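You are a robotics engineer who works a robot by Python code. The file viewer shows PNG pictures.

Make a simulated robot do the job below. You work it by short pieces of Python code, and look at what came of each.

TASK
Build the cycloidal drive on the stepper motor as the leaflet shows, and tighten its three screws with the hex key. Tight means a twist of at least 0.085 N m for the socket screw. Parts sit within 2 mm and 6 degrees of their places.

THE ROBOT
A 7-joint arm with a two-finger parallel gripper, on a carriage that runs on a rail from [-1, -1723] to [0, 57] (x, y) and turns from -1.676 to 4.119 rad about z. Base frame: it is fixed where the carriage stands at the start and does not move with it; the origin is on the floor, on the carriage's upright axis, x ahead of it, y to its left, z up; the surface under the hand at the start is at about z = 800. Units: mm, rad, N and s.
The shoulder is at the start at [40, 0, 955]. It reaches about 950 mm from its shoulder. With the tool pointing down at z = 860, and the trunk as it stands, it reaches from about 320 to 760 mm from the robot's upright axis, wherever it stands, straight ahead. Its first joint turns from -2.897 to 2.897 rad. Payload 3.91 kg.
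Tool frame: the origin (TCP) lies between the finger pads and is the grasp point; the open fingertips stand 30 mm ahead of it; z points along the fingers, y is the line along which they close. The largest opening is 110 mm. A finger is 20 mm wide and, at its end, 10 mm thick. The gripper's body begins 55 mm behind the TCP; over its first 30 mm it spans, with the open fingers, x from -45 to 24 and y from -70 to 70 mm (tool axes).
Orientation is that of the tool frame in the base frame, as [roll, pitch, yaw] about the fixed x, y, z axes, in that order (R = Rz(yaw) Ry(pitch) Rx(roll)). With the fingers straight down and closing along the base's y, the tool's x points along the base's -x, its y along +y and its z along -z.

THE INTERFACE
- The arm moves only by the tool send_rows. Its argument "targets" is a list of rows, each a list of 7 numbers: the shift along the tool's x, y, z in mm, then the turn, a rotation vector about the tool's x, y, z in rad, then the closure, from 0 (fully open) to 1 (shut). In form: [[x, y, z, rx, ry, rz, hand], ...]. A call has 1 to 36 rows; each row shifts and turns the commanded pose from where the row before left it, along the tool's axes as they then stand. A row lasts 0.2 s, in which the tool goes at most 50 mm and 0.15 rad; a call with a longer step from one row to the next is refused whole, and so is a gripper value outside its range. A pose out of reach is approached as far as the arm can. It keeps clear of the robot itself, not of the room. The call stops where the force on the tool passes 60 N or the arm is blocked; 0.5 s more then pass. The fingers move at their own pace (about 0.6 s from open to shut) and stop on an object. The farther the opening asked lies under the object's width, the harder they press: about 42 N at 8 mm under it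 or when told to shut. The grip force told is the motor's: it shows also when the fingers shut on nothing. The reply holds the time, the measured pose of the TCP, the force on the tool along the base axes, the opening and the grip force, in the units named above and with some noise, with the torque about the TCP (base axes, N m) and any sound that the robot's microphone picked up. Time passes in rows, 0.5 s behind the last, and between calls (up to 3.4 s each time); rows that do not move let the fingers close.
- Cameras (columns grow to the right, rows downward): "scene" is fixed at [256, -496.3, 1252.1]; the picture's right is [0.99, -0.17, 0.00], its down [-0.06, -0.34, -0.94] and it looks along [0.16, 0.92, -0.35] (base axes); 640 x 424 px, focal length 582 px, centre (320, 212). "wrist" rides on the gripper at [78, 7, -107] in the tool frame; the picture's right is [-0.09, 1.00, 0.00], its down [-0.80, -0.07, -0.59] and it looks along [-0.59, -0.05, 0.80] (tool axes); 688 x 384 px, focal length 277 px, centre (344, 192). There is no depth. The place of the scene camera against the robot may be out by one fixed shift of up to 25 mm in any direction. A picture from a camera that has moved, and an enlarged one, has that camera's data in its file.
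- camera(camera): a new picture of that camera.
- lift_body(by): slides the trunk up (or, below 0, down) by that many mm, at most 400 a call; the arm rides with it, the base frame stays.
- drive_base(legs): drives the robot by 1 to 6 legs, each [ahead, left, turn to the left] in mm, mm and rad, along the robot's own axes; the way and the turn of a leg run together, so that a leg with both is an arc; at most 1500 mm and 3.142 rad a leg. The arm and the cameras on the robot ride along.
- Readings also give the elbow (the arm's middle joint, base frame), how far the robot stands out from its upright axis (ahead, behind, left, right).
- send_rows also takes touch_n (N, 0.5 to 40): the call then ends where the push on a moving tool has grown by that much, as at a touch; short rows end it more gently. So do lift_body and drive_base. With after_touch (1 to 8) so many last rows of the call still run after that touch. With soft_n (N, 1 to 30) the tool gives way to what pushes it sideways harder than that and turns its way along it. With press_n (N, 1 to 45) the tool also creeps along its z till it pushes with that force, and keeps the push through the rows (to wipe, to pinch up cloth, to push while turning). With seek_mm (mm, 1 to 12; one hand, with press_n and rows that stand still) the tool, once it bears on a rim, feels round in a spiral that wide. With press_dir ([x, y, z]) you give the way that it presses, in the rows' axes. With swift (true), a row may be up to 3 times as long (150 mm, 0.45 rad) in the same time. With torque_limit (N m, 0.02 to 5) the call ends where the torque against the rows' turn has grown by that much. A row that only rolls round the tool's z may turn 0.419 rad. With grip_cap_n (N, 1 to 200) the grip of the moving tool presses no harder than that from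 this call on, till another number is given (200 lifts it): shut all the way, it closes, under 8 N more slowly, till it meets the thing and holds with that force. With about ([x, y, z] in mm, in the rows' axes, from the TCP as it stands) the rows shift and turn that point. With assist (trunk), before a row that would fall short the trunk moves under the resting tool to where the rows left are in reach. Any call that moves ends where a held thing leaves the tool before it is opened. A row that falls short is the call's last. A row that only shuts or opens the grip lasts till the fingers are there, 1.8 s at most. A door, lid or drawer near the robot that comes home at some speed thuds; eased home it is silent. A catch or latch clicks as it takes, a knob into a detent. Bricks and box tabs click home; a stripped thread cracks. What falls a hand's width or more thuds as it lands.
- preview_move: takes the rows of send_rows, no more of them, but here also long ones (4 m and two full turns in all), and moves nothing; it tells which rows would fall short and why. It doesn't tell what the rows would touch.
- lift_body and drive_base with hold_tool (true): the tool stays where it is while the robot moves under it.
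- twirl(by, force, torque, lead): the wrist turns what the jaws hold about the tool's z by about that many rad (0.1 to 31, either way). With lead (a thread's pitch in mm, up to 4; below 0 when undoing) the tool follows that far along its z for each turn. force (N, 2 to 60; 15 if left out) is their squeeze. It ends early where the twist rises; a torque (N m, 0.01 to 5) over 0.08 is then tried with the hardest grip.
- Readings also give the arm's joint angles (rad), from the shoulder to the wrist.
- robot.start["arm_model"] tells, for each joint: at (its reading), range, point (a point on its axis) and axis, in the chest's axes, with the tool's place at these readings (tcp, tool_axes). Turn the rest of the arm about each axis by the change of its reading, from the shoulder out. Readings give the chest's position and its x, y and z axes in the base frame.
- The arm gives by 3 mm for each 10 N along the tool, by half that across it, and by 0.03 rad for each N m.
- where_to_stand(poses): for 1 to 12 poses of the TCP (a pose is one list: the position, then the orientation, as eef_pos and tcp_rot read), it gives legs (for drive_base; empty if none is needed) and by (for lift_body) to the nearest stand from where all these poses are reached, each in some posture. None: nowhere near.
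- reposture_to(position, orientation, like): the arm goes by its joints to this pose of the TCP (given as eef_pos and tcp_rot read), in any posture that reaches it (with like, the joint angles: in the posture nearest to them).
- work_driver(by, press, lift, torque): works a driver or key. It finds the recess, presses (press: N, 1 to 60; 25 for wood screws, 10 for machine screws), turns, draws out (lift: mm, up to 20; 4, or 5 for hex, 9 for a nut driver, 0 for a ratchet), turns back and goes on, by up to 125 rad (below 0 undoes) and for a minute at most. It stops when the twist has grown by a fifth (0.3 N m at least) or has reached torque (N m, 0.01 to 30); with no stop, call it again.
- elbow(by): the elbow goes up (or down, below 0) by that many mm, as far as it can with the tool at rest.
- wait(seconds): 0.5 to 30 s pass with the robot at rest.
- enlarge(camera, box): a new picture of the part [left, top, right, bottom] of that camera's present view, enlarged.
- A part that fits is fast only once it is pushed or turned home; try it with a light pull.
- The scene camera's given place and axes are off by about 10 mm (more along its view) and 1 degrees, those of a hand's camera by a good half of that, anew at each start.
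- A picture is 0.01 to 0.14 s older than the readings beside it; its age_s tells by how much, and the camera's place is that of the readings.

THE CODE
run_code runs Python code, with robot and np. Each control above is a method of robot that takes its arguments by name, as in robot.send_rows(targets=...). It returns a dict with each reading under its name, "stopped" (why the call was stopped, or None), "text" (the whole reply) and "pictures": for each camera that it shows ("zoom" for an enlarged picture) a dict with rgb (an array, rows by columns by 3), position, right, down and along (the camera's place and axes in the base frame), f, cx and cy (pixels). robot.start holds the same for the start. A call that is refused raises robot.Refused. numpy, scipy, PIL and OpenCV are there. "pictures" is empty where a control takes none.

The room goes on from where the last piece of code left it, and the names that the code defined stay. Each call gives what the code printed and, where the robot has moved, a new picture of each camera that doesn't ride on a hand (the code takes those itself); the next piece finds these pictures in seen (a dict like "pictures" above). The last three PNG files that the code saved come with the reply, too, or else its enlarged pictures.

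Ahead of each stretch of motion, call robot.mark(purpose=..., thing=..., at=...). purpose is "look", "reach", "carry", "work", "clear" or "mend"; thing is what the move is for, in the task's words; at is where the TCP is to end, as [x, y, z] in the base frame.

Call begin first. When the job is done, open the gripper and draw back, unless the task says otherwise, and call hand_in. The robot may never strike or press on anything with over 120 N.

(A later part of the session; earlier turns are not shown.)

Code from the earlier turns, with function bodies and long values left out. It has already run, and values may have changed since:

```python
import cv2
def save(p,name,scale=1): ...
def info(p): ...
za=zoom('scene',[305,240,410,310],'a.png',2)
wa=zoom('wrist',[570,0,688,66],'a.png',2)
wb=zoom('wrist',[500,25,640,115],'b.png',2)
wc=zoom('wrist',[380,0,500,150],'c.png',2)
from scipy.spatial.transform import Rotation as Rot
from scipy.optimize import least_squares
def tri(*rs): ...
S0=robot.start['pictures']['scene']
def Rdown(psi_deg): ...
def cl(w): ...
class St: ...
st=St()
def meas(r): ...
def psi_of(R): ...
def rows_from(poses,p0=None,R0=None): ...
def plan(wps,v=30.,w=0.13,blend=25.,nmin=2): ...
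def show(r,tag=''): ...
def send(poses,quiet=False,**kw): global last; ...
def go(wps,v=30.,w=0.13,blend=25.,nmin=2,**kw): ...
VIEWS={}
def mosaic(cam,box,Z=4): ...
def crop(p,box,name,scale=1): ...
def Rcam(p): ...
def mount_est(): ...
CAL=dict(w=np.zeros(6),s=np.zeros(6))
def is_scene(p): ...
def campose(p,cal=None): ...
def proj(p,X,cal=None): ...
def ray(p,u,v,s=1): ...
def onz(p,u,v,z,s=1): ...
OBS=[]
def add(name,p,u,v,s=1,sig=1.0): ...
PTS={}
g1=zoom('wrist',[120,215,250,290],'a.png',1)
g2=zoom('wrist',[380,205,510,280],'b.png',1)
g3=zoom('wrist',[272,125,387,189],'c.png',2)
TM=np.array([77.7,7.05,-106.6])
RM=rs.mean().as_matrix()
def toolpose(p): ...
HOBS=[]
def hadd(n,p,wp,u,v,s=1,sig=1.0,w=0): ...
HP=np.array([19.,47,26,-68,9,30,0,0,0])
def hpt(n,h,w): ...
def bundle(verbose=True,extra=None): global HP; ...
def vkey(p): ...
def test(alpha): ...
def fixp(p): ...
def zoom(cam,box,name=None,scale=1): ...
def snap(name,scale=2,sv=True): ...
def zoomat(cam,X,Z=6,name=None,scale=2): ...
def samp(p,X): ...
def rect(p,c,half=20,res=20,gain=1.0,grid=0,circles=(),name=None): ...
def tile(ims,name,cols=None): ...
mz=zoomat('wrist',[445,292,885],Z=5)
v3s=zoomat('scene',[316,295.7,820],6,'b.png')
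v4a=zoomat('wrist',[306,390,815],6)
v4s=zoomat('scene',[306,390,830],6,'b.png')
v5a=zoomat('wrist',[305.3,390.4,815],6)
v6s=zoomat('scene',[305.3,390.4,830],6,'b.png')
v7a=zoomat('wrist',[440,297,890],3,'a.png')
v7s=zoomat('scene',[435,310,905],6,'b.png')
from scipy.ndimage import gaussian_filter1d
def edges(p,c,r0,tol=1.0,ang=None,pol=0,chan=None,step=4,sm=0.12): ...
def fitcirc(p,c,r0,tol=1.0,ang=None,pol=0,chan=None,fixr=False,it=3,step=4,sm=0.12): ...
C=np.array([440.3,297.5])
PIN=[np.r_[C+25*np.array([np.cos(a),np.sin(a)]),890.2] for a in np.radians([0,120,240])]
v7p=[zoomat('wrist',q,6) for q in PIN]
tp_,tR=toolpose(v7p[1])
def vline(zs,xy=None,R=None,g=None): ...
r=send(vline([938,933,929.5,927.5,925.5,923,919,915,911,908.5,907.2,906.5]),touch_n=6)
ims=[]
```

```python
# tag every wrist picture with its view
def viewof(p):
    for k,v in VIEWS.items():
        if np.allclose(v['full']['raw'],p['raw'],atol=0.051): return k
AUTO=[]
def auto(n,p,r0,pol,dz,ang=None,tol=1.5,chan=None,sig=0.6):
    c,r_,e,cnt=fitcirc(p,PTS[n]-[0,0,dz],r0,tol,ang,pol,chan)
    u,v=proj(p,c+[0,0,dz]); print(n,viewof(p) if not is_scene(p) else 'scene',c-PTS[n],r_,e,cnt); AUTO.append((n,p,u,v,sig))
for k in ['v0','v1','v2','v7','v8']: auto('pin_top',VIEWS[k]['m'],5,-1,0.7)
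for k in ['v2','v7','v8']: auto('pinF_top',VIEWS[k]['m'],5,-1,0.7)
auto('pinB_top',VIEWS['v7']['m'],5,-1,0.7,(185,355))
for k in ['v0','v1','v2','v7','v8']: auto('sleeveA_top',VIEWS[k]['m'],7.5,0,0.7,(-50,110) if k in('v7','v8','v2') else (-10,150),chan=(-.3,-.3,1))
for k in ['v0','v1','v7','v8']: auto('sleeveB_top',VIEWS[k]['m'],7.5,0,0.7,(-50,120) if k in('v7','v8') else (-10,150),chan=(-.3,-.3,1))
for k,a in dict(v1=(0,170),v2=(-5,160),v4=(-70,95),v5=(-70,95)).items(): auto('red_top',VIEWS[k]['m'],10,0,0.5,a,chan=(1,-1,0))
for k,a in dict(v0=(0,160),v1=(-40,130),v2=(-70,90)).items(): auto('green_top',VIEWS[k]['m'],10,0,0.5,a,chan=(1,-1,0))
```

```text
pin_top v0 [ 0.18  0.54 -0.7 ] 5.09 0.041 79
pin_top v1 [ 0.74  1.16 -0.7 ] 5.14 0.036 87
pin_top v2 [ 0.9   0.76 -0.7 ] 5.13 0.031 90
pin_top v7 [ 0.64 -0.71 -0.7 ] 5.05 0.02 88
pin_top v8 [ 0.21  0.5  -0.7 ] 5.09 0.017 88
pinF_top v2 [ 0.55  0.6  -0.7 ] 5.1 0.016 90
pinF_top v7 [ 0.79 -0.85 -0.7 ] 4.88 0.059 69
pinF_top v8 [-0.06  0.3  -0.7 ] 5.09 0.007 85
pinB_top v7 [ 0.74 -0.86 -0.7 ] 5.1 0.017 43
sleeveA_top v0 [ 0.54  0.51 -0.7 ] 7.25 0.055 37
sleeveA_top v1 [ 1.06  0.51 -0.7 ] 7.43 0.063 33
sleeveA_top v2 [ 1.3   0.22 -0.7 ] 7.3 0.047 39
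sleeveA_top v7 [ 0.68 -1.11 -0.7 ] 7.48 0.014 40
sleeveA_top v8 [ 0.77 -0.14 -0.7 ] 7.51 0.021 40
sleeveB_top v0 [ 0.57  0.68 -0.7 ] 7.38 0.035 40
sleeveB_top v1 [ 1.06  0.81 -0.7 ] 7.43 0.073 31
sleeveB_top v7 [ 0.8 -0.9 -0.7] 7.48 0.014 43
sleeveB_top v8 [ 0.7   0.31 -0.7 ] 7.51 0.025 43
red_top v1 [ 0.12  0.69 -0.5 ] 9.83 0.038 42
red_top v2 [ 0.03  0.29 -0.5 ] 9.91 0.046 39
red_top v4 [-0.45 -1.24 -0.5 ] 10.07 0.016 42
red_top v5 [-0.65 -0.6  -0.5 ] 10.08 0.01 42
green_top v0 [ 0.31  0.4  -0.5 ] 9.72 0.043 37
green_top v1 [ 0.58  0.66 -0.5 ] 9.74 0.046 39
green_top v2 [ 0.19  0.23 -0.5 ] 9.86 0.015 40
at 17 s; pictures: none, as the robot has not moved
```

```python
import io,contextlib
AUTO=[]
def auto(n,p,r0,pol,dz,ang=None,tol=1.5,chan=None,sig=0.6):
    c,r_,e,cnt=fitcirc(p,PTS[n]-[0,0,dz],r0,tol,ang,pol,chan)
    u,v=proj(p,c+[0,0,dz]); AUTO.append((n,p,u,v,sig))
    if ang is not None:
        c,r_,e,cnt=fitcirc(p,c,r0,0.6,ang,pol,chan,fixr=True); u,v=proj(p,c+[0,0,dz]); AUTO[-1]=(n,p,u,v,sig*1.3)
for k in ['v0','v1','v2','v7','v8']: auto('pin_top',VIEWS[k]['m'],5,-1,0.7)
for k in ['v2','v8']: auto('pinF_top',VIEWS[k]['m'],5,-1,0.7)
auto('pinF_top',VIEWS['v7']['m'],3.2,1,0.7)
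auto('pinB_top',VIEWS['v7']['m'],5.08,-1,0.7,(185,355))
for k in ['v0','v1','v2','v7','v8']: auto('sleeveA_top',VIEWS[k]['m'],7.45,0,0.7,(-50,110) if k in('v7','v8','v2') else (-10,150),chan=(-.3,-.3,1))
for k in ['v0','v1','v7','v8']: auto('sleeveB_top',VIEWS[k]['m'],7.45,0,0.7,(-50,120) if k in('v7','v8') else (-10,150),chan=(-.3,-.3,1))
for k,a in dict(v1=(0,170),v2=(-5,160),v4=(-70,95),v5=(-70,95)).items(): auto('red_top',VIEWS[k]['m'],9.9,0,0.5,a,chan=(1,-1,0))
for k,a in dict(v0=(0,160),v1=(-40,130),v2=(-70,90)).items(): auto('green_top',VIEWS[k]['m'],9.85,0,0.5,a,chan=(1,-1,0))
keys={(o[0],viewof(o[1])) for o in AUTO}
OBS[:]=[o for o in OBS if is_scene(o[1]) or (o[0],viewof(o[1])) not in keys]+AUTO
OBS[:]=[o for o in OBS if o[0]!='shaft_top']
add('pinB_top',za,450,243,2,0.7)
PTS['slC2']=np.array([305.8,390.6,817.]); add('slC2',v4s,642,501,2,0.7)
for q in (v4a,v5a):
    c,*_=fitcirc(q,PTS['slC2']-[0,0,.7],7.5,1.5,(0,180),0,(-.3,-.3,1)); print(c,_); u,v=proj(q,c+[0,0,.7]); OBS.append(('slC2',q,u,v,1))
HO=[] # (name,pic,view,u,v,sig,w)
for o in HOBS:
    k='v1' if abs(o[2][0][2]-1050)<5 else 'v2'; HO.append((o[0],o[1],k,o[3],o[4],o[5],o[6]))
for n,(u,v) in dict(s4=(290,65),s3=(444,49),s2=(814,14)).items(): HO.append((n,v6s,'v5',u/2,v/2,0.7,0))
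HO+= [('tR',v7s,'v7',527/2,390/2,1.5,14),('tL',v7s,'v7',649/2,378/2,1.5,14),('tR',v4s,'v4',536/2,431/2,1.5,29.8),('tL',v4s,'v4',759/2,408/2,1.5,29.8),('tR',v3s,'v3',529/2,563/2,1.5,29.8),('tL',v3s,'v3',771/2,535/2,1.5,29.8)]
VK=['v0','v1','v2','v3','v4','v5','v7','v8']
VIEWS['v8']['cmd']=(np.array([427.8,319.1,907.0]),VIEWS['v8']['cmd'][1])
def bundle2(sp=1.0,rotsrc='cam',sr=0.03,verbose=True):
    names=sorted({o[0] for o in OBS}); names=[n for n in names if sum(o[0]==n for o in OBS)>1]
    ob=[o for o in OBS if o[0] in names]
    TP=np.array([VIEWS[k]['cmd'][0] for k in VK]); TR=np.array([toolpose(VIEWS[k]['full'])[1] if rotsrc=='cam' else VIEWS[k]['cmd'][1] for k in VK])
    pics=[o[1] for o in ob]+[o[1] for o in HO]
    sc=np.array([is_scene(p) for p in pics]); vi=np.array([0 if is_scene(p) else VK.index(viewof(p)) for p in pics]); hv=np.array([VK.index(o[2]) for o in HO])
    idx=np.array([names.index(o[0]) for o in ob])
    uv=np.array([[(o[2]-o[1]['cx']),(o[3]-o[1]['cy'])] for o in ob]+[[(o[3]-o[1]['cx']),(o[4]-o[1]['cy'])] for o in HO]); ff=np.array([p['f'] for p in pics]); sg=np.array([o[4] for o in ob]+[o[5] for o in HO])
    nv=len(VK); Rs=Rcam(S0); os_=np.array(S0['position'],float)
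    def res(x):
        w,s,h=x[:6],x[6:12],x[12:21]; dv=x[21:21+6*nv].reshape(-1,6); X=x[21+6*nv:].reshape(-1,3)
        tp=TP+dv[:,:3]; tR=Rot.from_rotvec(dv[:,3:]).as_matrix()@TR
        XX=np.vstack([X[idx]]+[tp[j]+tR[j]@hpt(o[0],h,o[6]) for o,j in zip(HO,hv)])
        Yw=((np.einsum('nji,nj->ni',tR[vi],XX-tp[vi])-TM)@RM-w[:3])@Rot.from_rotvec(w[3:]).as_matrix()
        Ys=((XX-os_)@Rs-s[:3])@Rot.from_rotvec(s[3:]).as_matrix()
        Y=np.where(sc[:,None],Ys,Yw)
        e=(Y[:,:2]/Y[:,2:]*ff[:,None]-uv)/sg[:,None]
        return np.r_[e.ravel(),w[:3]/5,w[3:]/0.01,s[:3]/20,s[3:]/0.02,(h[5]-30)/0.3,h[6]/0.5,h[7:9]/0.3,dv[:,:3].ravel()/sp,dv[:,3:].ravel()/np.radians(sr)]
    x0=np.r_[CAL['w'],CAL['s'],HP,np.zeros(6*nv),np.array([PTS[n] for n in names]).ravel()]
    sol=least_squares(res,x0,x_scale='jac',loss='soft_l1',f_scale=1.5); x=sol.x
    sd=np.sqrt(np.diag(np.linalg.inv(sol.jac.T@sol.jac))); e=res(x)[:2*len(pics)].reshape(-1,2)*sg[:,None]
    print('cost',round(sol.cost,1),'wrist',x[:3],np.degrees(x[3:6]),'sd',sd[:3],np.degrees(sd[3:6])); print('scene',x[6:9],np.degrees(x[9:12]),'hand',x[12:21],'rms',np.sqrt((e**2).mean()))
    dv=x[21:21+6*nv].reshape(-1,6); X=x[21+6*nv:].reshape(-1,3)
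    for j,k in enumerate(VK):
        v=VIEWS[k]; print(k,dv[j,:3],np.degrees(dv[j,3:]),'eef-cmd',np.array(v['r']['eef_pos'])-TP[j],'cam-cmd',toolpose(dict(v['full'],position=v['full']['raw']))[0]-TP[j],'rot',np.degrees(Rot.from_matrix(toolpose(v['full'])[1]@v['cmd'][1].T).as_rotvec()))
    if verbose:
        for i,n in enumerate(names): print('%-12s'%n,X[i],np.round(np.linalg.norm(e[:len(ob)][idx==i],axis=1),1))
    return x,names,X
_=bundle2(1.0,'cam',0.03,False); _=bundle2(1.0,'cmd',0.3,False); _=bundle2(0.3,'cam',0.03)
```

```text
[305.11 390.4  816.3 ] [7.56, 0.043, 45]
[304.89 391.26 816.3 ] [7.63, 0.035, 45]
cost 29.2 wrist [ 6.71  0.55 -7.5 ] [-0.28 -0.04 -0.14] sd [0.3  0.42 0.51] [0.07 0.06 0.04]
scene [ -2.82 -18.88 -26.16] [0.62 0.   1.3 ] hand [ 23.26  46.04  25.26 -64.15   9.5   30.02   0.85  -0.09  -0.01] rms 0.46983737879756626
v0 [ 0.11 -0.53 -0.26] [-0.01  0.   -0.  ] eef-cmd [-0.1  0.2 -0.7] cam-cmd [-0.48 -0.54  0.41] rot [ 0.06 -0.01 -0.01]
v1 [ 0.61  0.46 -0.38] [ 0.02 -0.01  0.  ] eef-cmd [0.6 1.  0.1] cam-cmd [ 0.7   2.25 -1.55] rot [-0.32 -0.11 -0.3 ]
v2 [ 0.14  0.06 -0.56] [-0.02  0.01  0.  ] eef-cmd [ 0.3  0.3 -0.8] cam-cmd [ 0.28  0.27 -0.94] rot [ 0.22 -0.22  0.02]
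v3 [-0.53  0.1   0.16] [ 0.  0. -0.] eef-cmd [0.2 0.4 0. ] cam-cmd [-0.94  0.69  0.56] rot [ 0.11 -0.14 -0.11]
v4 [-0.21  0.52  0.29] [ 0.  0. -0.] eef-cmd [-0.8  0.   0. ] cam-cmd [-0.39  0.99  1.98] rot [ 0.12 -0.18 -0.17]
v5 [-0.15  0.32  0.27] [-0.   -0.01  0.  ] eef-cmd [-1.   0.4  0.1] cam-cmd [0.43 0.77 0.95] rot [ 0.03 -0.12 -0.01]
v7 [ 0.19 -0.58  0.24] [ 0.   -0.01  0.01] eef-cmd [ 0.7 -1.3 -0.2] cam-cmd [0.3  0.94 0.86] rot [ 0.19 -0.02 -0.16]
v8 [-0.14 -0.35  0.15] [-0.    0.01 -0.01] eef-cmd [-0.2 -0.3  0.3] cam-cmd [ 0.41 -0.81  0.67] rot [ 0.11 -0.17 -0.12]
cost 25.0 wrist [ 6.84  0.65 -7.39] [-0.24 -0.09 -0.14] sd [0.32 0.62 0.55] [0.18 0.07 0.04]
scene [ -2.01 -18.95 -26.25] [ 0.61 -0.05  1.3 ] hand [ 23.12  46.06  25.27 -64.08   9.5   30.02   0.85  -0.08   0.02] rms 0.44858795609872476
v0 [ 0.34 -0.06  0.3 ] [-0.02 -0.01  0.05] eef-cmd [-0.1  0.2 -0.7] cam-cmd [-0.48 -0.54  0.41] rot [ 0.06 -0.01 -0.01]
v1 [ 0.57 -0.05 -0.27] [-0.18 -0.13 -0.2 ] eef-cmd [0.6 1.  0.1] cam-cmd [ 0.7   2.25 -1.55] rot [-0.32 -0.11 -0.3 ]
v2 [ 0.21  0.39 -0.85] [ 0.03 -0.19  0.09] eef-cmd [ 0.3  0.3 -0.8] cam-cmd [ 0.28  0.27 -0.94] rot [ 0.22 -0.22  0.02]
v3 [-0.55  0.04  0.05] [0. 0. 0.] eef-cmd [0.2 0.4 0. ] cam-cmd [-0.94  0.69  0.56] rot [ 0.11 -0.14 -0.11]
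v4 [-0.13  0.22  0.35] [ 0.05  0.11 -0.12] eef-cmd [-0.8  0.   0. ] cam-cmd [-0.39  0.99  1.98] rot [ 0.12 -0.18 -0.17]
v5 [-0.28  0.03  0.22] [-0.02 -0.13 -0.01] eef-cmd [-1.   0.4  0.1] cam-cmd [0.43 0.77 0.95] rot [ 0.03 -0.12 -0.01]
v7 [ 0.05 -0.27 -0.08] [-0.03 -0.01  0.02] eef-cmd [ 0.7 -1.3 -0.2] cam-cmd [0.3  0.94 0.86] rot [ 0.19 -0.02 -0.16]
v8 [-0.19 -0.25  0.11] [ 0.07 -0.07 -0.11] eef-cmd [-0.2 -0.3  0.3] cam-cmd [ 0.41 -0.81  0.67] rot [ 0.11 -0.17 -0.12]
cost 36.2 wrist [ 6.8   0.71 -7.2 ] [-0.26 -0.06 -0.15] sd [0.26 0.4  0.4 ] [0.06 0.05 0.04]
scene [ -3.37 -20.11 -25.43] [0.54 0.04 1.28] hand [ 23.14  45.99  25.23 -64.05   9.43  30.02   0.83  -0.2    0.05] rms 0.5215774077991939
v0 [-0.06 -0.16 -0.05] [-0.02  0.   -0.  ] eef-cmd [-0.1  0.2 -0.7] cam-cmd [-0.48 -0.54  0.41] rot [ 0.06 -0.01 -0.01]
v1 [ 0.26  0.39 -0.06] [ 0.03 -0.03 -0.  ] eef-cmd [0.6 1.  0.1] cam-cmd [ 0.7   2.25 -1.55] rot [-0.32 -0.11 -0.3 ]
v2 [ 0.07  0.01 -0.43] [-0.02  0.02  0.01] eef-cmd [ 0.3  0.3 -0.8] cam-cmd [ 0.28  0.27 -0.94] rot [ 0.22 -0.22  0.02]
v3 [-0.26  0.04  0.04] [ 0.  0. -0.] eef-cmd [0.2 0.4 0. ] cam-cmd [-0.94  0.69  0.56] rot [ 0.11 -0.14 -0.11]
v4 [-0.11  0.3   0.11] [ 0.  0. -0.] eef-cmd [-0.8  0.   0. ] cam-cmd [-0.39  0.99  1.98] rot [ 0.12 -0.18 -0.17]
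v5 [-0.06  0.09  0.2 ] [-0.   -0.01  0.  ] eef-cmd [-1.   0.4  0.1] cam-cmd [0.43 0.77 0.95] rot [ 0.03 -0.12 -0.01]
v7 [ 0.23 -0.46  0.07] [-0.   -0.01  0.01] eef-cmd [ 0.7 -1.3 -0.2] cam-cmd [0.3  0.94 0.86] rot [ 0.19 -0.02 -0.16]
v8 [-0.06 -0.24  0.01] [-0.    0.01 -0.01] eef-cmd [-0.2 -0.3  0.3] cam-cmd [ 0.41 -0.81  0.67] rot [ 0.11 -0.17 -0.12]
blk1         [414.93 160.79 813.47] [0.1 0.1]
blk2         [414.83 126.56 813.41] [0.4 0.2]
blk3         [414.76  92.63 813.29] [0.9 0.5]
bolt         [474.98 246.59 807.07] [0.3 0.1 0.5 0.9]
bolt2        [404.82 246.7  806.95] [1.  0.2 0.9]
green_top    [477.32 205.75 808.09] [0.4 0.6 0.1 0.1]
pinB_top     [427.95 318.3  890.87] [0.4 0.5]
pinF_top     [427.88 275.84 890.74] [2.5 0.8 0.6 0.5 1.1]
pin_top      [464.75 297.03 890.9 ] [1.  0.1 0.1 0.6 0.7 0.5]
red_top      [364.71 325.7  808.33] [0.6 0.2 1.4 0.3 0.1]
screwA_top   [323.52 263.07 815.92] [1.5 0.2 0.9]
screwB_top   [510.64 207.11 815.77] [0.8 0.3 0.7 0.7]
screwC_top   [459.6   62.53 815.17] [0.1 0.5 0.8]
slC2         [305.5  389.49 818.83] [0.2 0.2 0.3]
sleeveA_top  [570.99 268.96 817.53] [0.7 0.3 0.2 0.9 0.4 0.3]
sleeveB_top  [536.8  340.53 817.44] [0.1 0.3 0.3 0.1 0.1]
sleeveC_top  [315.7  294.05 818.39] [0.8 0.4]
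spider_c     [600.8   90.63 807.24] [0.3 0.3 0.8]
spider_h1    [576.57  94.73 807.3 ] [0.4 0.6 0.6]
spider_h2    [609.31  67.51 807.19] [0.1 0.3 0.1]
spider_h3    [616.55 109.39 807.17] [0.6 0.2]
at 17 s; pictures: none, as the robot has not moved
```

```python
with contextlib.redirect_stdout(io.StringIO()): x,names,X=bundle2(0.35,'cmd',0.12)
CAL['w'],CAL['s'],HP=x[:6].copy(),x[6:12].copy(),x[12:21].copy(); PTS.update(dict(zip(names,X)))
print(CAL,HP); [print(n,PTS[n]) for n in names]
def setpose(p,tp,tR):
    Rc=tR@RM; p['position']=tp+tR@TM; p['right'],p['down'],p['along']=Rc.T
dv=x[21:21+6*len(VK)].reshape(-1,6)
for j,k in enumerate(VK):
    tp=VIEWS[k]['cmd'][0]+dv[j,:3]; tR=Rot.from_rotvec(dv[j,3:]).as_matrix()@VIEWS[k]['cmd'][1]
    extra=dict(v0=[wa,wb,wc],v2=[g1,g2,g3,mz],v4=[v4a],v5=[v5a],v7=v7p+[v7a]).get(k,[])
    for p in [VIEWS[k]['m']]+extra: setpose(p,tp,tR)
def fixp(p):
    p=dict(p)
    if not is_scene(p):
        p['raw']=np.array(p['position']); R=toolpose(p)[1]
        tR=st.R@Rot.from_rotvec(0.3*Rot.from_matrix(st.R.T@R).as_rotvec()).as_matrix()
        setpose(p,st.p,tR)
    return p
C=np.mean([PTS[n] for n in ('pin_top','pinB_top','pinF_top')],0); print('centre',C,[np.linalg.norm(PTS[n]-C) for n in ('pin_top','pinB_top','pinF_top')],[np.degrees(np.arctan2(*(PTS[n]-C)[1::-1])) for n in ('pin_top','pinB_top','pinF_top')])
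robot.mark(purpose='clear',thing='brass sleeve',at=[427.8,319.1,945])
send([(st.p,st.R,cl(24))],quiet=True)
sB=PTS['sleeveB_top']
robot.mark(purpose='reach',thing='second brass sleeve',at=[sB[0],sB[1],837])
r=go([([427.8,319.1,950],Rdown(90),cl(26)),([sB[0]-5,sB[1],945],Rdown(90),cl(30)),([sB[0],sB[1],868],Rdown(90),cl(30))],v=32,blend=18)
p=snap('v9'); a=zoomat('wrist',sB,6); s=zoomat('scene',[470,310,860],4,'b.png')
print(fitcirc(a,sB-[0,0,.7],7.5,2,(0,180),0,(-.3,-.3,1)))
rect(a,sB,15,15,1.4,grid=5,name='a.png');
```

```text
{'w': array([ 6.97,  0.77, -7.06, -0.  , -0.  , -0.  ]), 's': array([ -2.43, -19.95, -25.45,   0.01,  -0.  ,   0.02])} [ 23.    46.01  25.24 -63.94   9.42  30.02   0.82  -0.18   0.08]
blk1 [414.88 160.66 813.39]
blk2 [414.8  126.42 813.33]
blk3 [414.75  92.49 813.21]
bolt [474.88 246.5  806.94]
bolt2 [404.72 246.54 806.92]
green_top [477.26 205.69 807.97]
pinB_top [427.86 318.25 890.76]
pinF_top [427.86 275.94 890.5 ]
pin_top [464.79 297.22 890.49]
red_top [364.57 325.56 808.27]
screwA_top [323.45 262.84 816.  ]
screwB_top [510.57 207.07 815.57]
screwC_top [459.59  62.45 815.02]
slC2 [305.37 389.28 818.93]
sleeveA_top [570.94 268.93 817.26]
sleeveB_top [536.59 340.4  817.26]
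sleeveC_top [315.57 293.86 818.46]
spider_c [600.76  90.63 806.93]
spider_h1 [576.53  94.72 807.02]
spider_h2 [609.28  67.53 806.87]
spider_h3 [616.51 109.43 806.83]
centre [440.17 297.14 890.58] [np.float64(24.619356394501484), np.float64(24.437673293838138), np.float64(24.51176418237546)] [np.float64(0.19413559650032147), np.float64(120.23994676570514), np.float64(-120.15182161836586)]
 t 19.5 pos [537.2 341.2 866.8] cmd [536.59 340.4  868.  ] psi 89.87 rerr(deg) [ 0.    0.09 -0.13] F [0.8, -0.2, -0.1] M [-0.02, 0.0, 0.01] w 29.5 gf 0.1 stop None
(array([536.06, 339.62, 816.56]), 7.69, 0.073, 41)
at 19 s; pictures: scene, w.png, b.png, a.png
```

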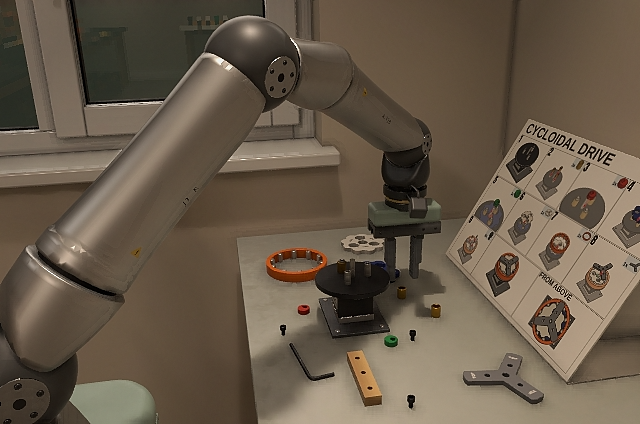

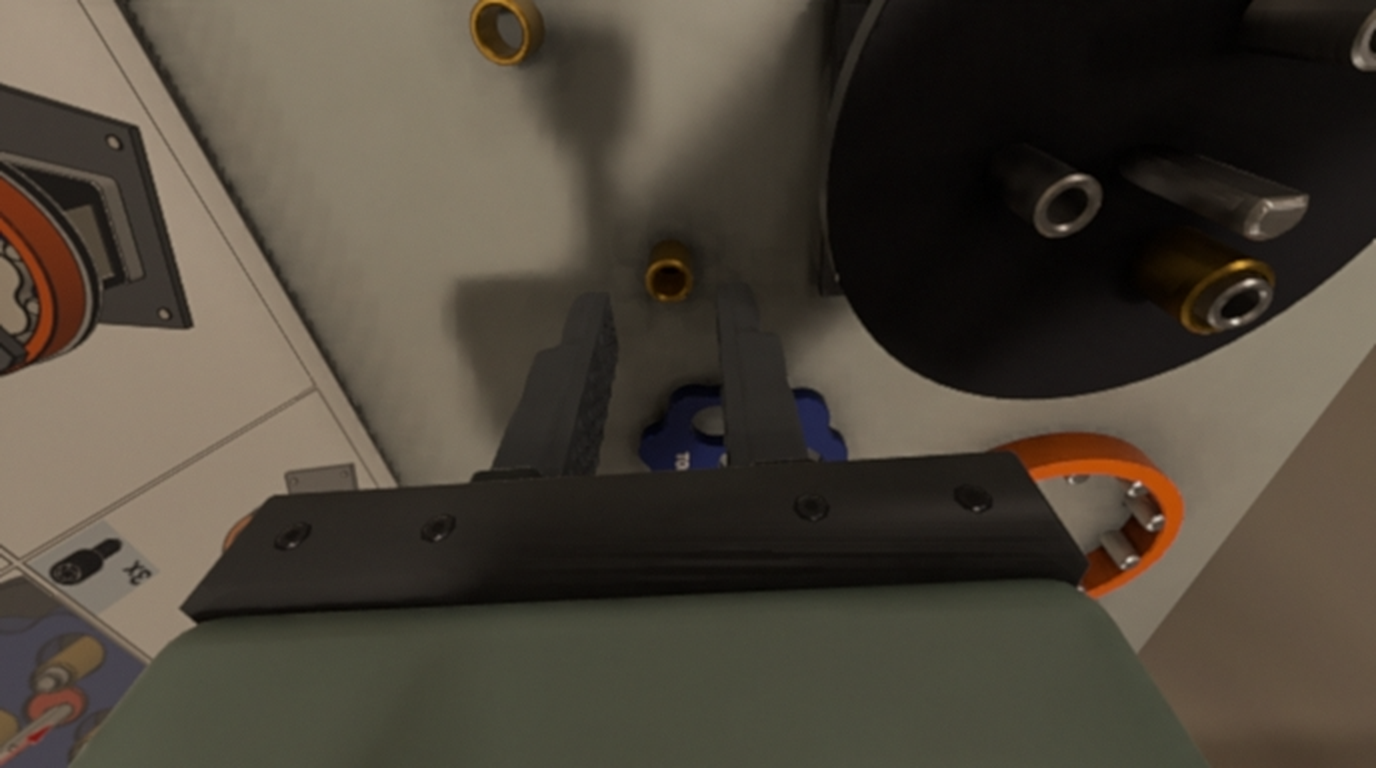

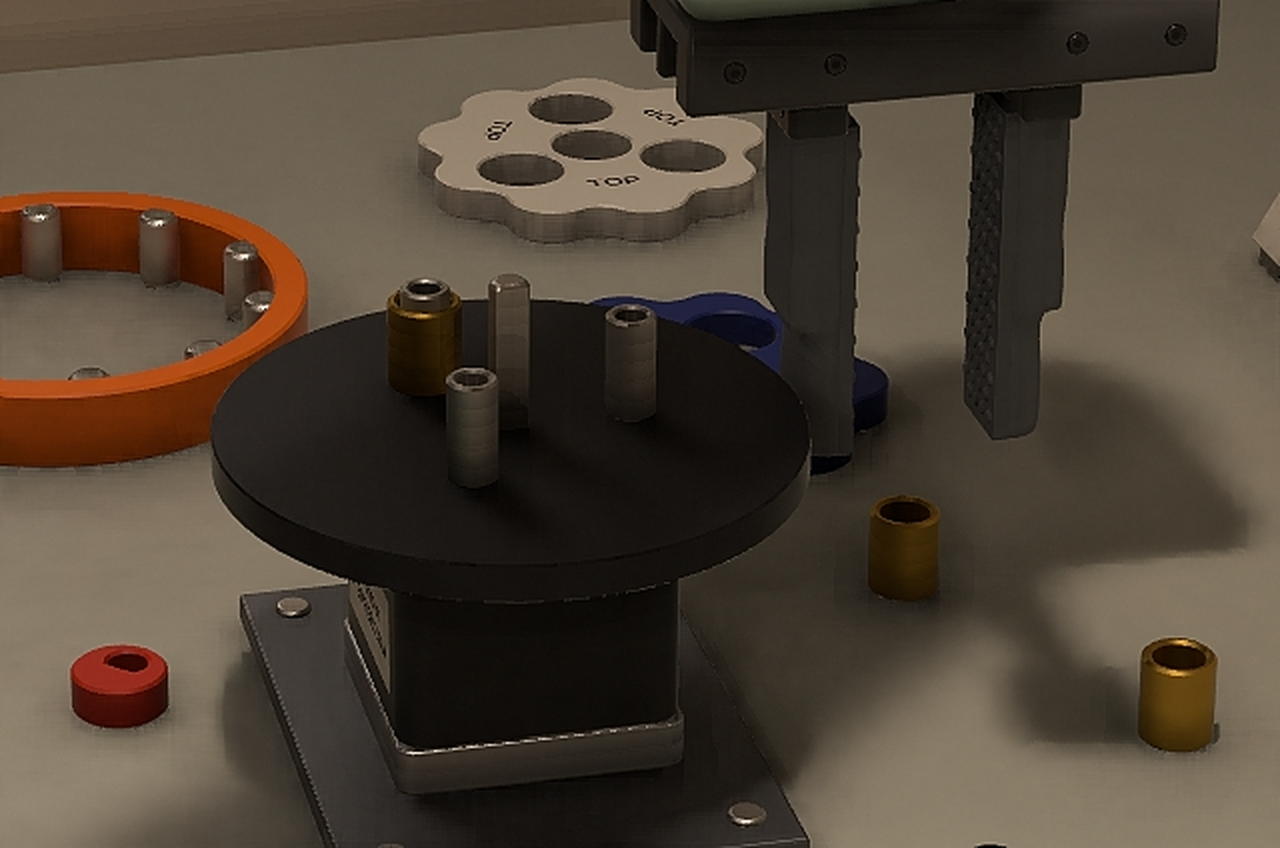

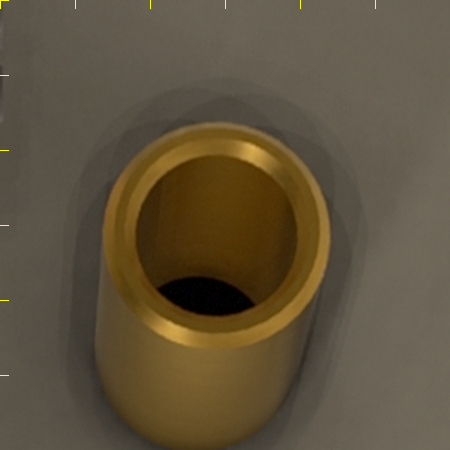

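```python
PIN=[np.r_[C[:2]+24.5*np.array([np.cos(a),np.sin(a)]),890.5] for a in np.radians([0.1,120.1,240.1])]
r=go([([536.1,339.9,837],Rdown(90),cl(26))],v=16)
a=zoomat('wrist',sB,6); c,r_,e,n=fitcirc(a,[536.05,339.9,816.6],7.5,1.5,(0,180),0,(-.3,-.3,1)); print(c,r_,e,n)
assert np.linalg.norm(c[:2]-st.p[:2])<2 and n>25
r=send([(st.p,st.R,1.0)],grip_cap_n=12)
assert 12.5<r['width']<15.5
robot.mark(purpose='carry',thing='second brass sleeve',at=[PIN[2][0],PIN[2][1],907])
r=go([([536,339,900],Rdown(90),1.0),([515,325,952],Rdown(90),1.0),([PIN[2][0],PIN[2][1],950],Rdown(90),1.0),([PIN[2][0],PIN[2][1],942],Rdown(90),1.0)],v=30,blend=18)
def sleeve_check(i):
    q=zoomat('wrist',PIN[i]+[0,0,17],6); s=zoomat('scene',[440,297,905],6,'b.png'); ps=psi_of(st.R)
    cp=fitcirc(q,PIN[i]-[0,0,.7],5.08,1.5,(ps+100,ps+260),-1); print('pin',cp)
    cs=fitcirc(q,st.p-[0,0,20.4],5.45,1.5,None,0); print('sleeve top inner',cs)
    cb=fitcirc(q,st.p-[0,0,36.3],7.5,1.2,(ps+130,ps+230),0,(-.3,-.3,1),fixr=True); print('sleeve bottom',cb)
    tile([rect(q,PIN[i]-[0,0,.7],10,22,1.6,grid=5,circles=[(*cp[0][:2],cp[1])]),rect(q,st.p-[0,0,20.4],10,22,1.8,grid=5,circles=[(*cs[0][:2],cs[1])]),rect(q,st.p-[0,0,36.3],10,22,1.8,grid=5,circles=[(*cb[0][:2],7.5)])],'a.png')
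    return cp[0],cs[0],cb[0]
cp,cs,cb=sleeve_check(2)
```

```text
t 20.7 pos [536.8 340.  837.1] cmd [536.1 339.9 837. ] psi 89.82 rerr(deg) [-0.   -0.03 -0.18] F [-0.5, -0.2, 0.0] M [-0.01, 0.0, -0.05] w 26.5 gf 0.1 stop None
[535.45 339.97 816.6 ] 7.63 0.043 44
 t 21.8 pos [536.7 339.9 836.8] cmd [536.1 339.9 837. ] psi 89.82 rerr(deg) [-0.   -0.03 -0.18] F [0.4, 0.0, 0.3] M [-0.02, -0.02, -0.01] w 14.2 gf 11.4 stop None
 t 24.3 pos [428.3 275.6 941.4] cmd [427.95 275.9  942.  ] psi 89.82 rerr(deg) [-0.   -0.03 -0.18] F [1.0, -0.1, -0.7] M [-0.01, 0.04, 0.02] w 14.2 gf 11.5 stop None
pin (array([427.8 , 276.09, 889.8 ]), 5.08, 0.011, 40)
sleeve top inner (array([427.63, 276.17, 921.6 ]), 5.99, 0.079, 62)
sleeve bottom (array([427.94, 275.95, 905.7 ]), 7.5, 0.024, 25)
at 24 s; pictures: scene, b.png, a.png
```

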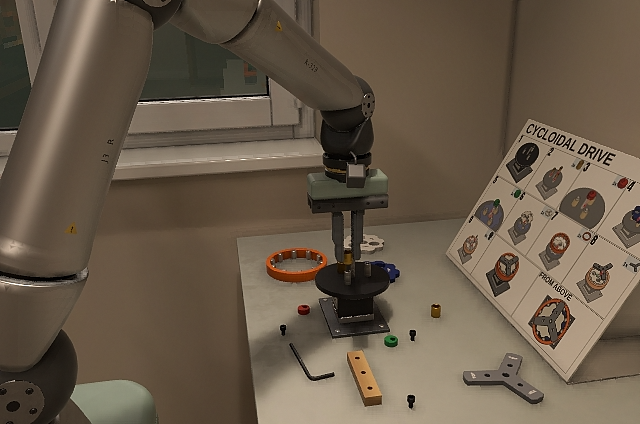

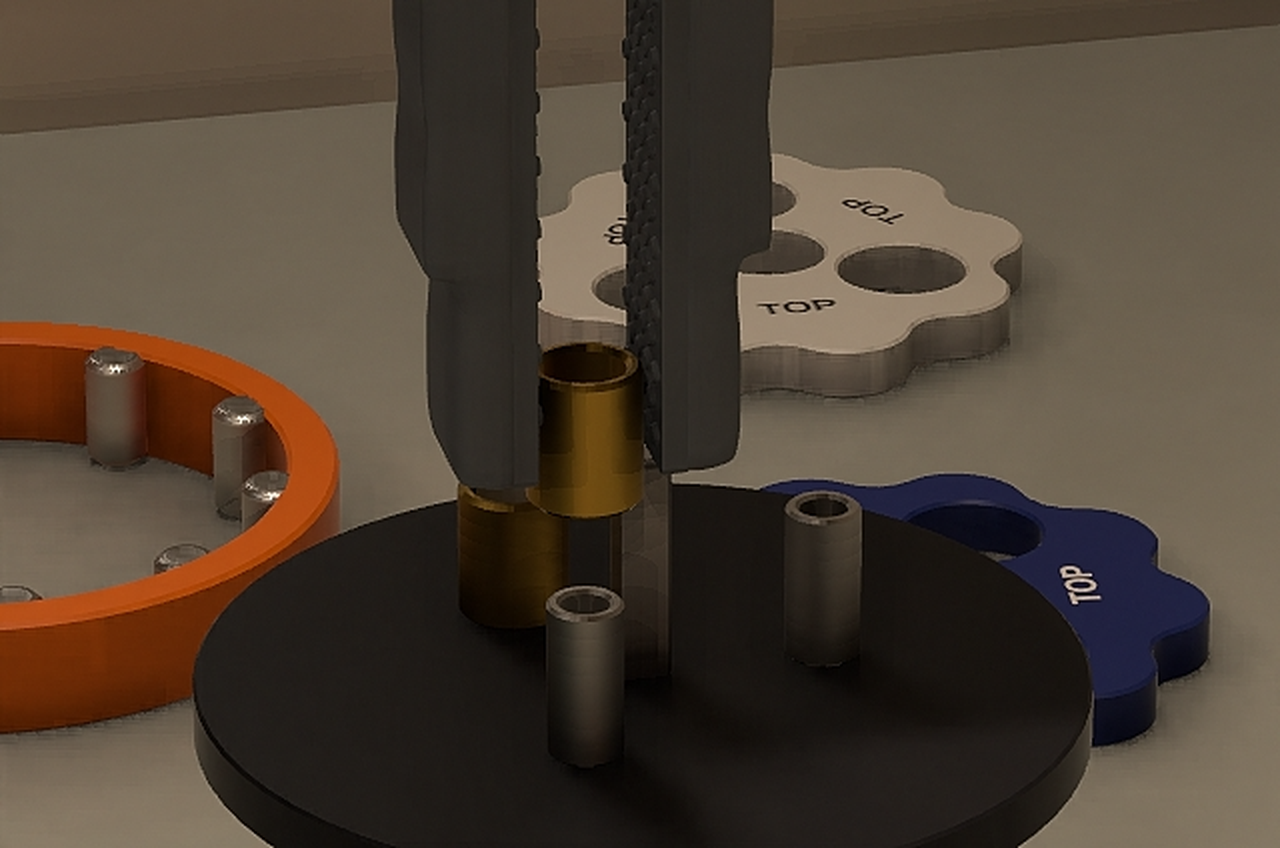

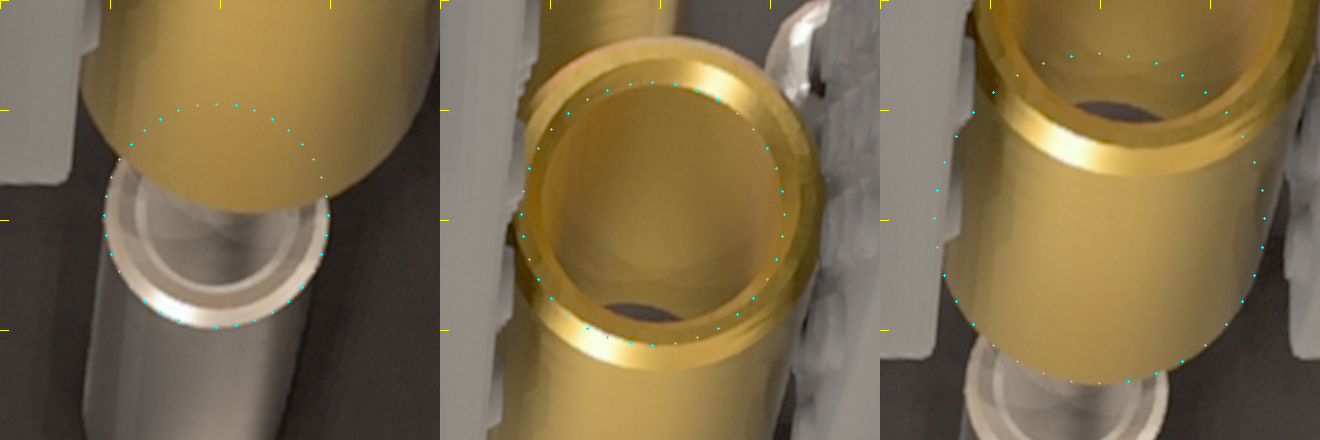

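```python
r=send(vline([938,933,929.5,927.5,925.5,923,919,915,911,908.5,907.2,906.6],xy=st.p[:2]+(cp-cb)[:2]),touch_n=6)
assert not r['stopped'] and r['eef_pos'][2]<909
robot.mark(purpose='clear',thing='second brass sleeve',at=[427.9,275.9,945])
send([(st.p,st.R,cl(24))],quiet=True)
sA=PTS['sleeveA_top']
robot.mark(purpose='reach',thing='third brass sleeve',at=[sA[0],sA[1],837])
r=go([([st.p[0],st.p[1],950],Rdown(90),cl(26)),([sA[0]-15,sA[1],945],Rdown(45),cl(30)),([sA[0]-.4,sA[1]-.3,868],Rdown(35),cl(30))],v=32,w=0.14,blend=18)
p=snap('v10'); a=zoomat('wrist',sA,6); s=zoomat('scene',[470,310,860],4,'b.png'); VIEWS['v10']['m']=fixp(mosaic('wrist',[172,0,688,288]))
cA=fitcirc(a,sA-[0,0,.1],7.5,2,(-55,125),0,(-.3,-.3,1)); print(cA)
rect(a,sA,15,15,1.4,grid=5,name='a.png');
```

```text
t 26.9 pos [428.4 275.2 906.9] cmd [427.82 276.04 906.6 ] psi 89.82 rerr(deg) [ 0.    0.03 -0.18] F [0.1, -0.1, 0.6] M [0.0, -0.01, 0.01] w 14.2 gf 11.6 stop None
 t 30.1 pos [571.2 269.5 867.9] cmd [570.54 268.63 868.  ] psi 34.98 rerr(deg) [-0.21  0.14 -0.02] F [0.5, 1.1, 0.3] M [0.03, -0.01, -0.02] w 29.2 gf 0.1 stop None
(array([570.39, 268.38, 817.16]), 7.59, 0.087, 41)
at 30 s; pictures: scene, w.png, b.png, a.png
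```

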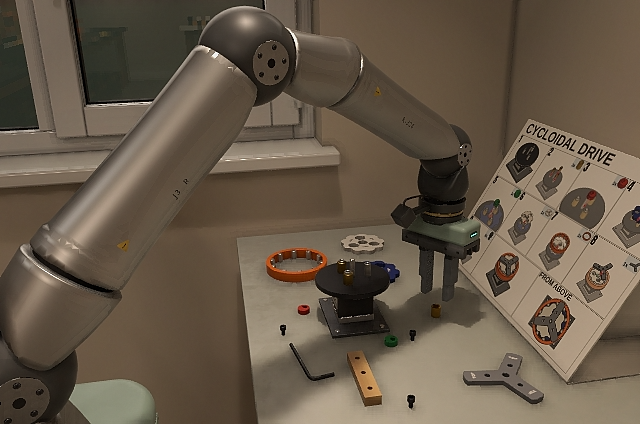

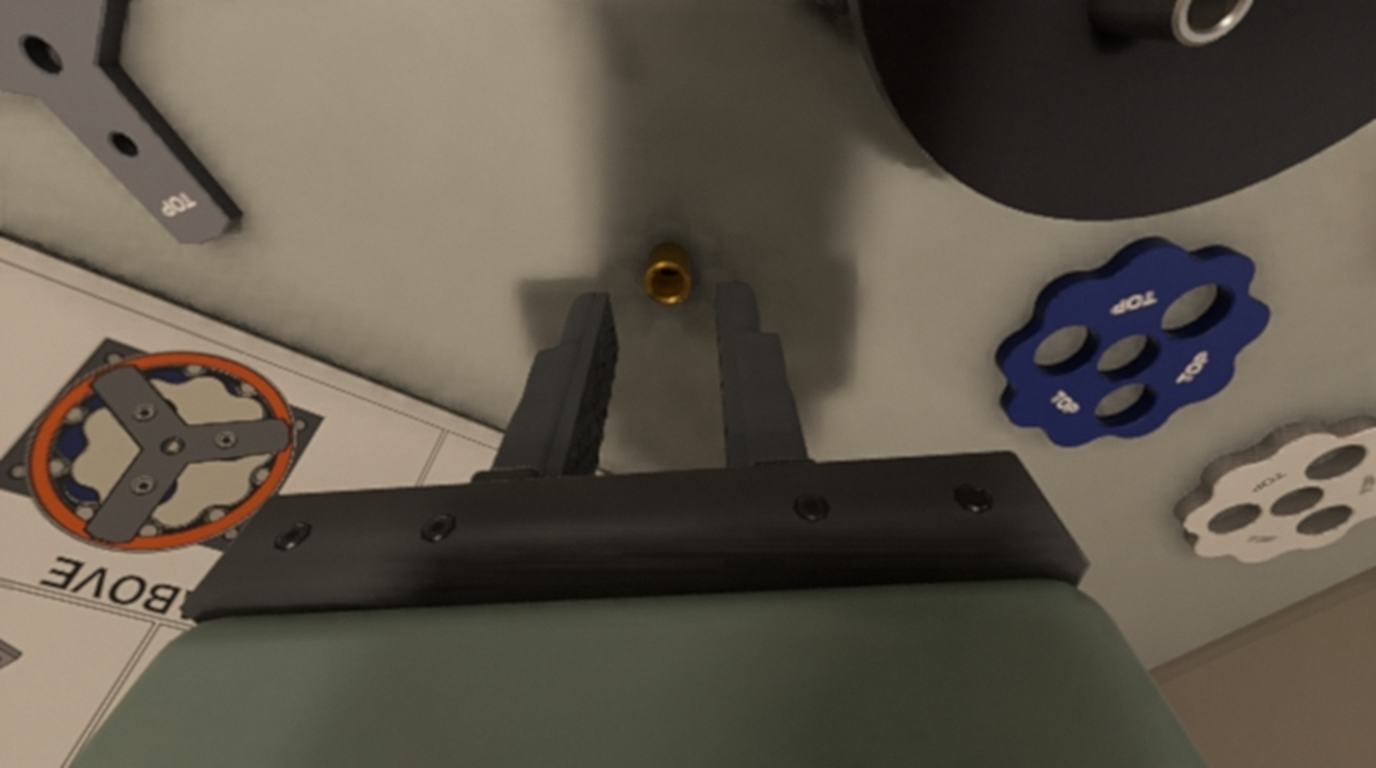

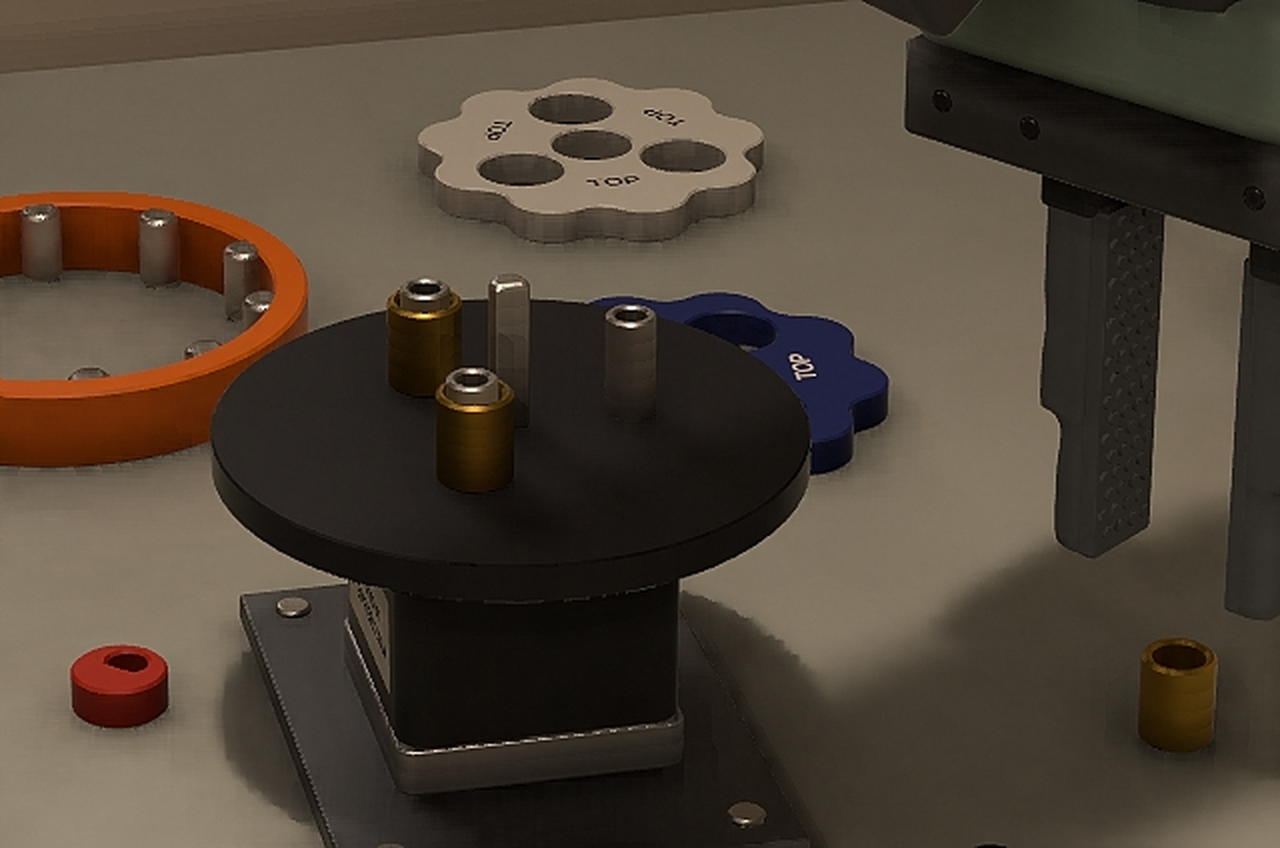

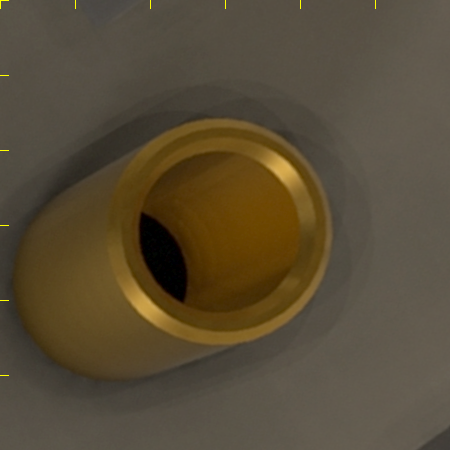

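```python
LF=zoom('wrist',[0,160,200,290],'c.png',2)
v10b=zoom('wrist',[485,110,657,226]); v10w=zoom('wrist',[550,200,688,290])
r=go([([570.4,268.4,837],Rdown(35),cl(26))],v=16)
a=zoomat('wrist',sA,6); c,r_,e,n=fitcirc(a,[570.4,268.4,817.1],7.5,1.5,(-55,125),0,(-.3,-.3,1)); print(c,r_,e,n)
assert np.linalg.norm(c[:2]-st.p[:2])<2 and n>25
r=send([(st.p,st.R,1.0)],grip_cap_n=12)
assert 12.5<r['width']<15.5
robot.mark(purpose='carry',thing='third brass sleeve',at=[PIN[0][0],PIN[0][1],907])
r=go([([569,269,900],Rdown(35),1.0),([540,277,950],Rdown(32),1.0),([PIN[0][0],PIN[0][1],950],Rdown(30),1.0),([PIN[0][0],PIN[0][1],942],Rdown(30),1.0)],v=30,blend=18)
cp,cs,cb=sleeve_check(0)
p=snap('v11',sv=False); VIEWS['v11']['m']=fixp(mosaic('wrist',[172,0,688,288]))
```

```text
t 31.2 pos [570.  267.3 834.9] cmd [570.4 268.4 837. ] psi 35.10 rerr(deg) [-0.23  0.26  0.1 ] F [0.1, 0.3, 0.7] M [0.01, -0.01, -0.02] w 26.1 gf 0.1 stop None
[570.3  268.95 817.1 ] 7.63 0.056 42
 t 32.8 pos [569.9 267.3 834.8] cmd [570.4 268.4 837. ] psi 35.10 rerr(deg) [-0.23  0.26  0.1 ] F [0.4, -0.6, -0.3] M [-0.01, -0.02, -0.04] w 14.0 gf 10.4 stop None
 t 35.1 pos [464.7 297.2 940.8] cmd [464.67 297.18 942.  ] psi 30.11 rerr(deg) [ 0.03 -0.12  0.11] F [-0.3, 0.4, -0.3] M [-0.05, -0.01, -0.05] w 14.0 gf 9.9 stop None
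pin (array([465.67, 296.81, 889.8 ]), 5.09, 0.007, 40)
sleeve top inner (array([465.25, 297.27, 921.6 ]), 5.95, 0.04, 71)
sleeve bottom (array([465.06, 297.44, 905.7 ]), 7.5, 0.02, 25)
at 35 s; pictures: scene, c.png, b.png, a.png
```

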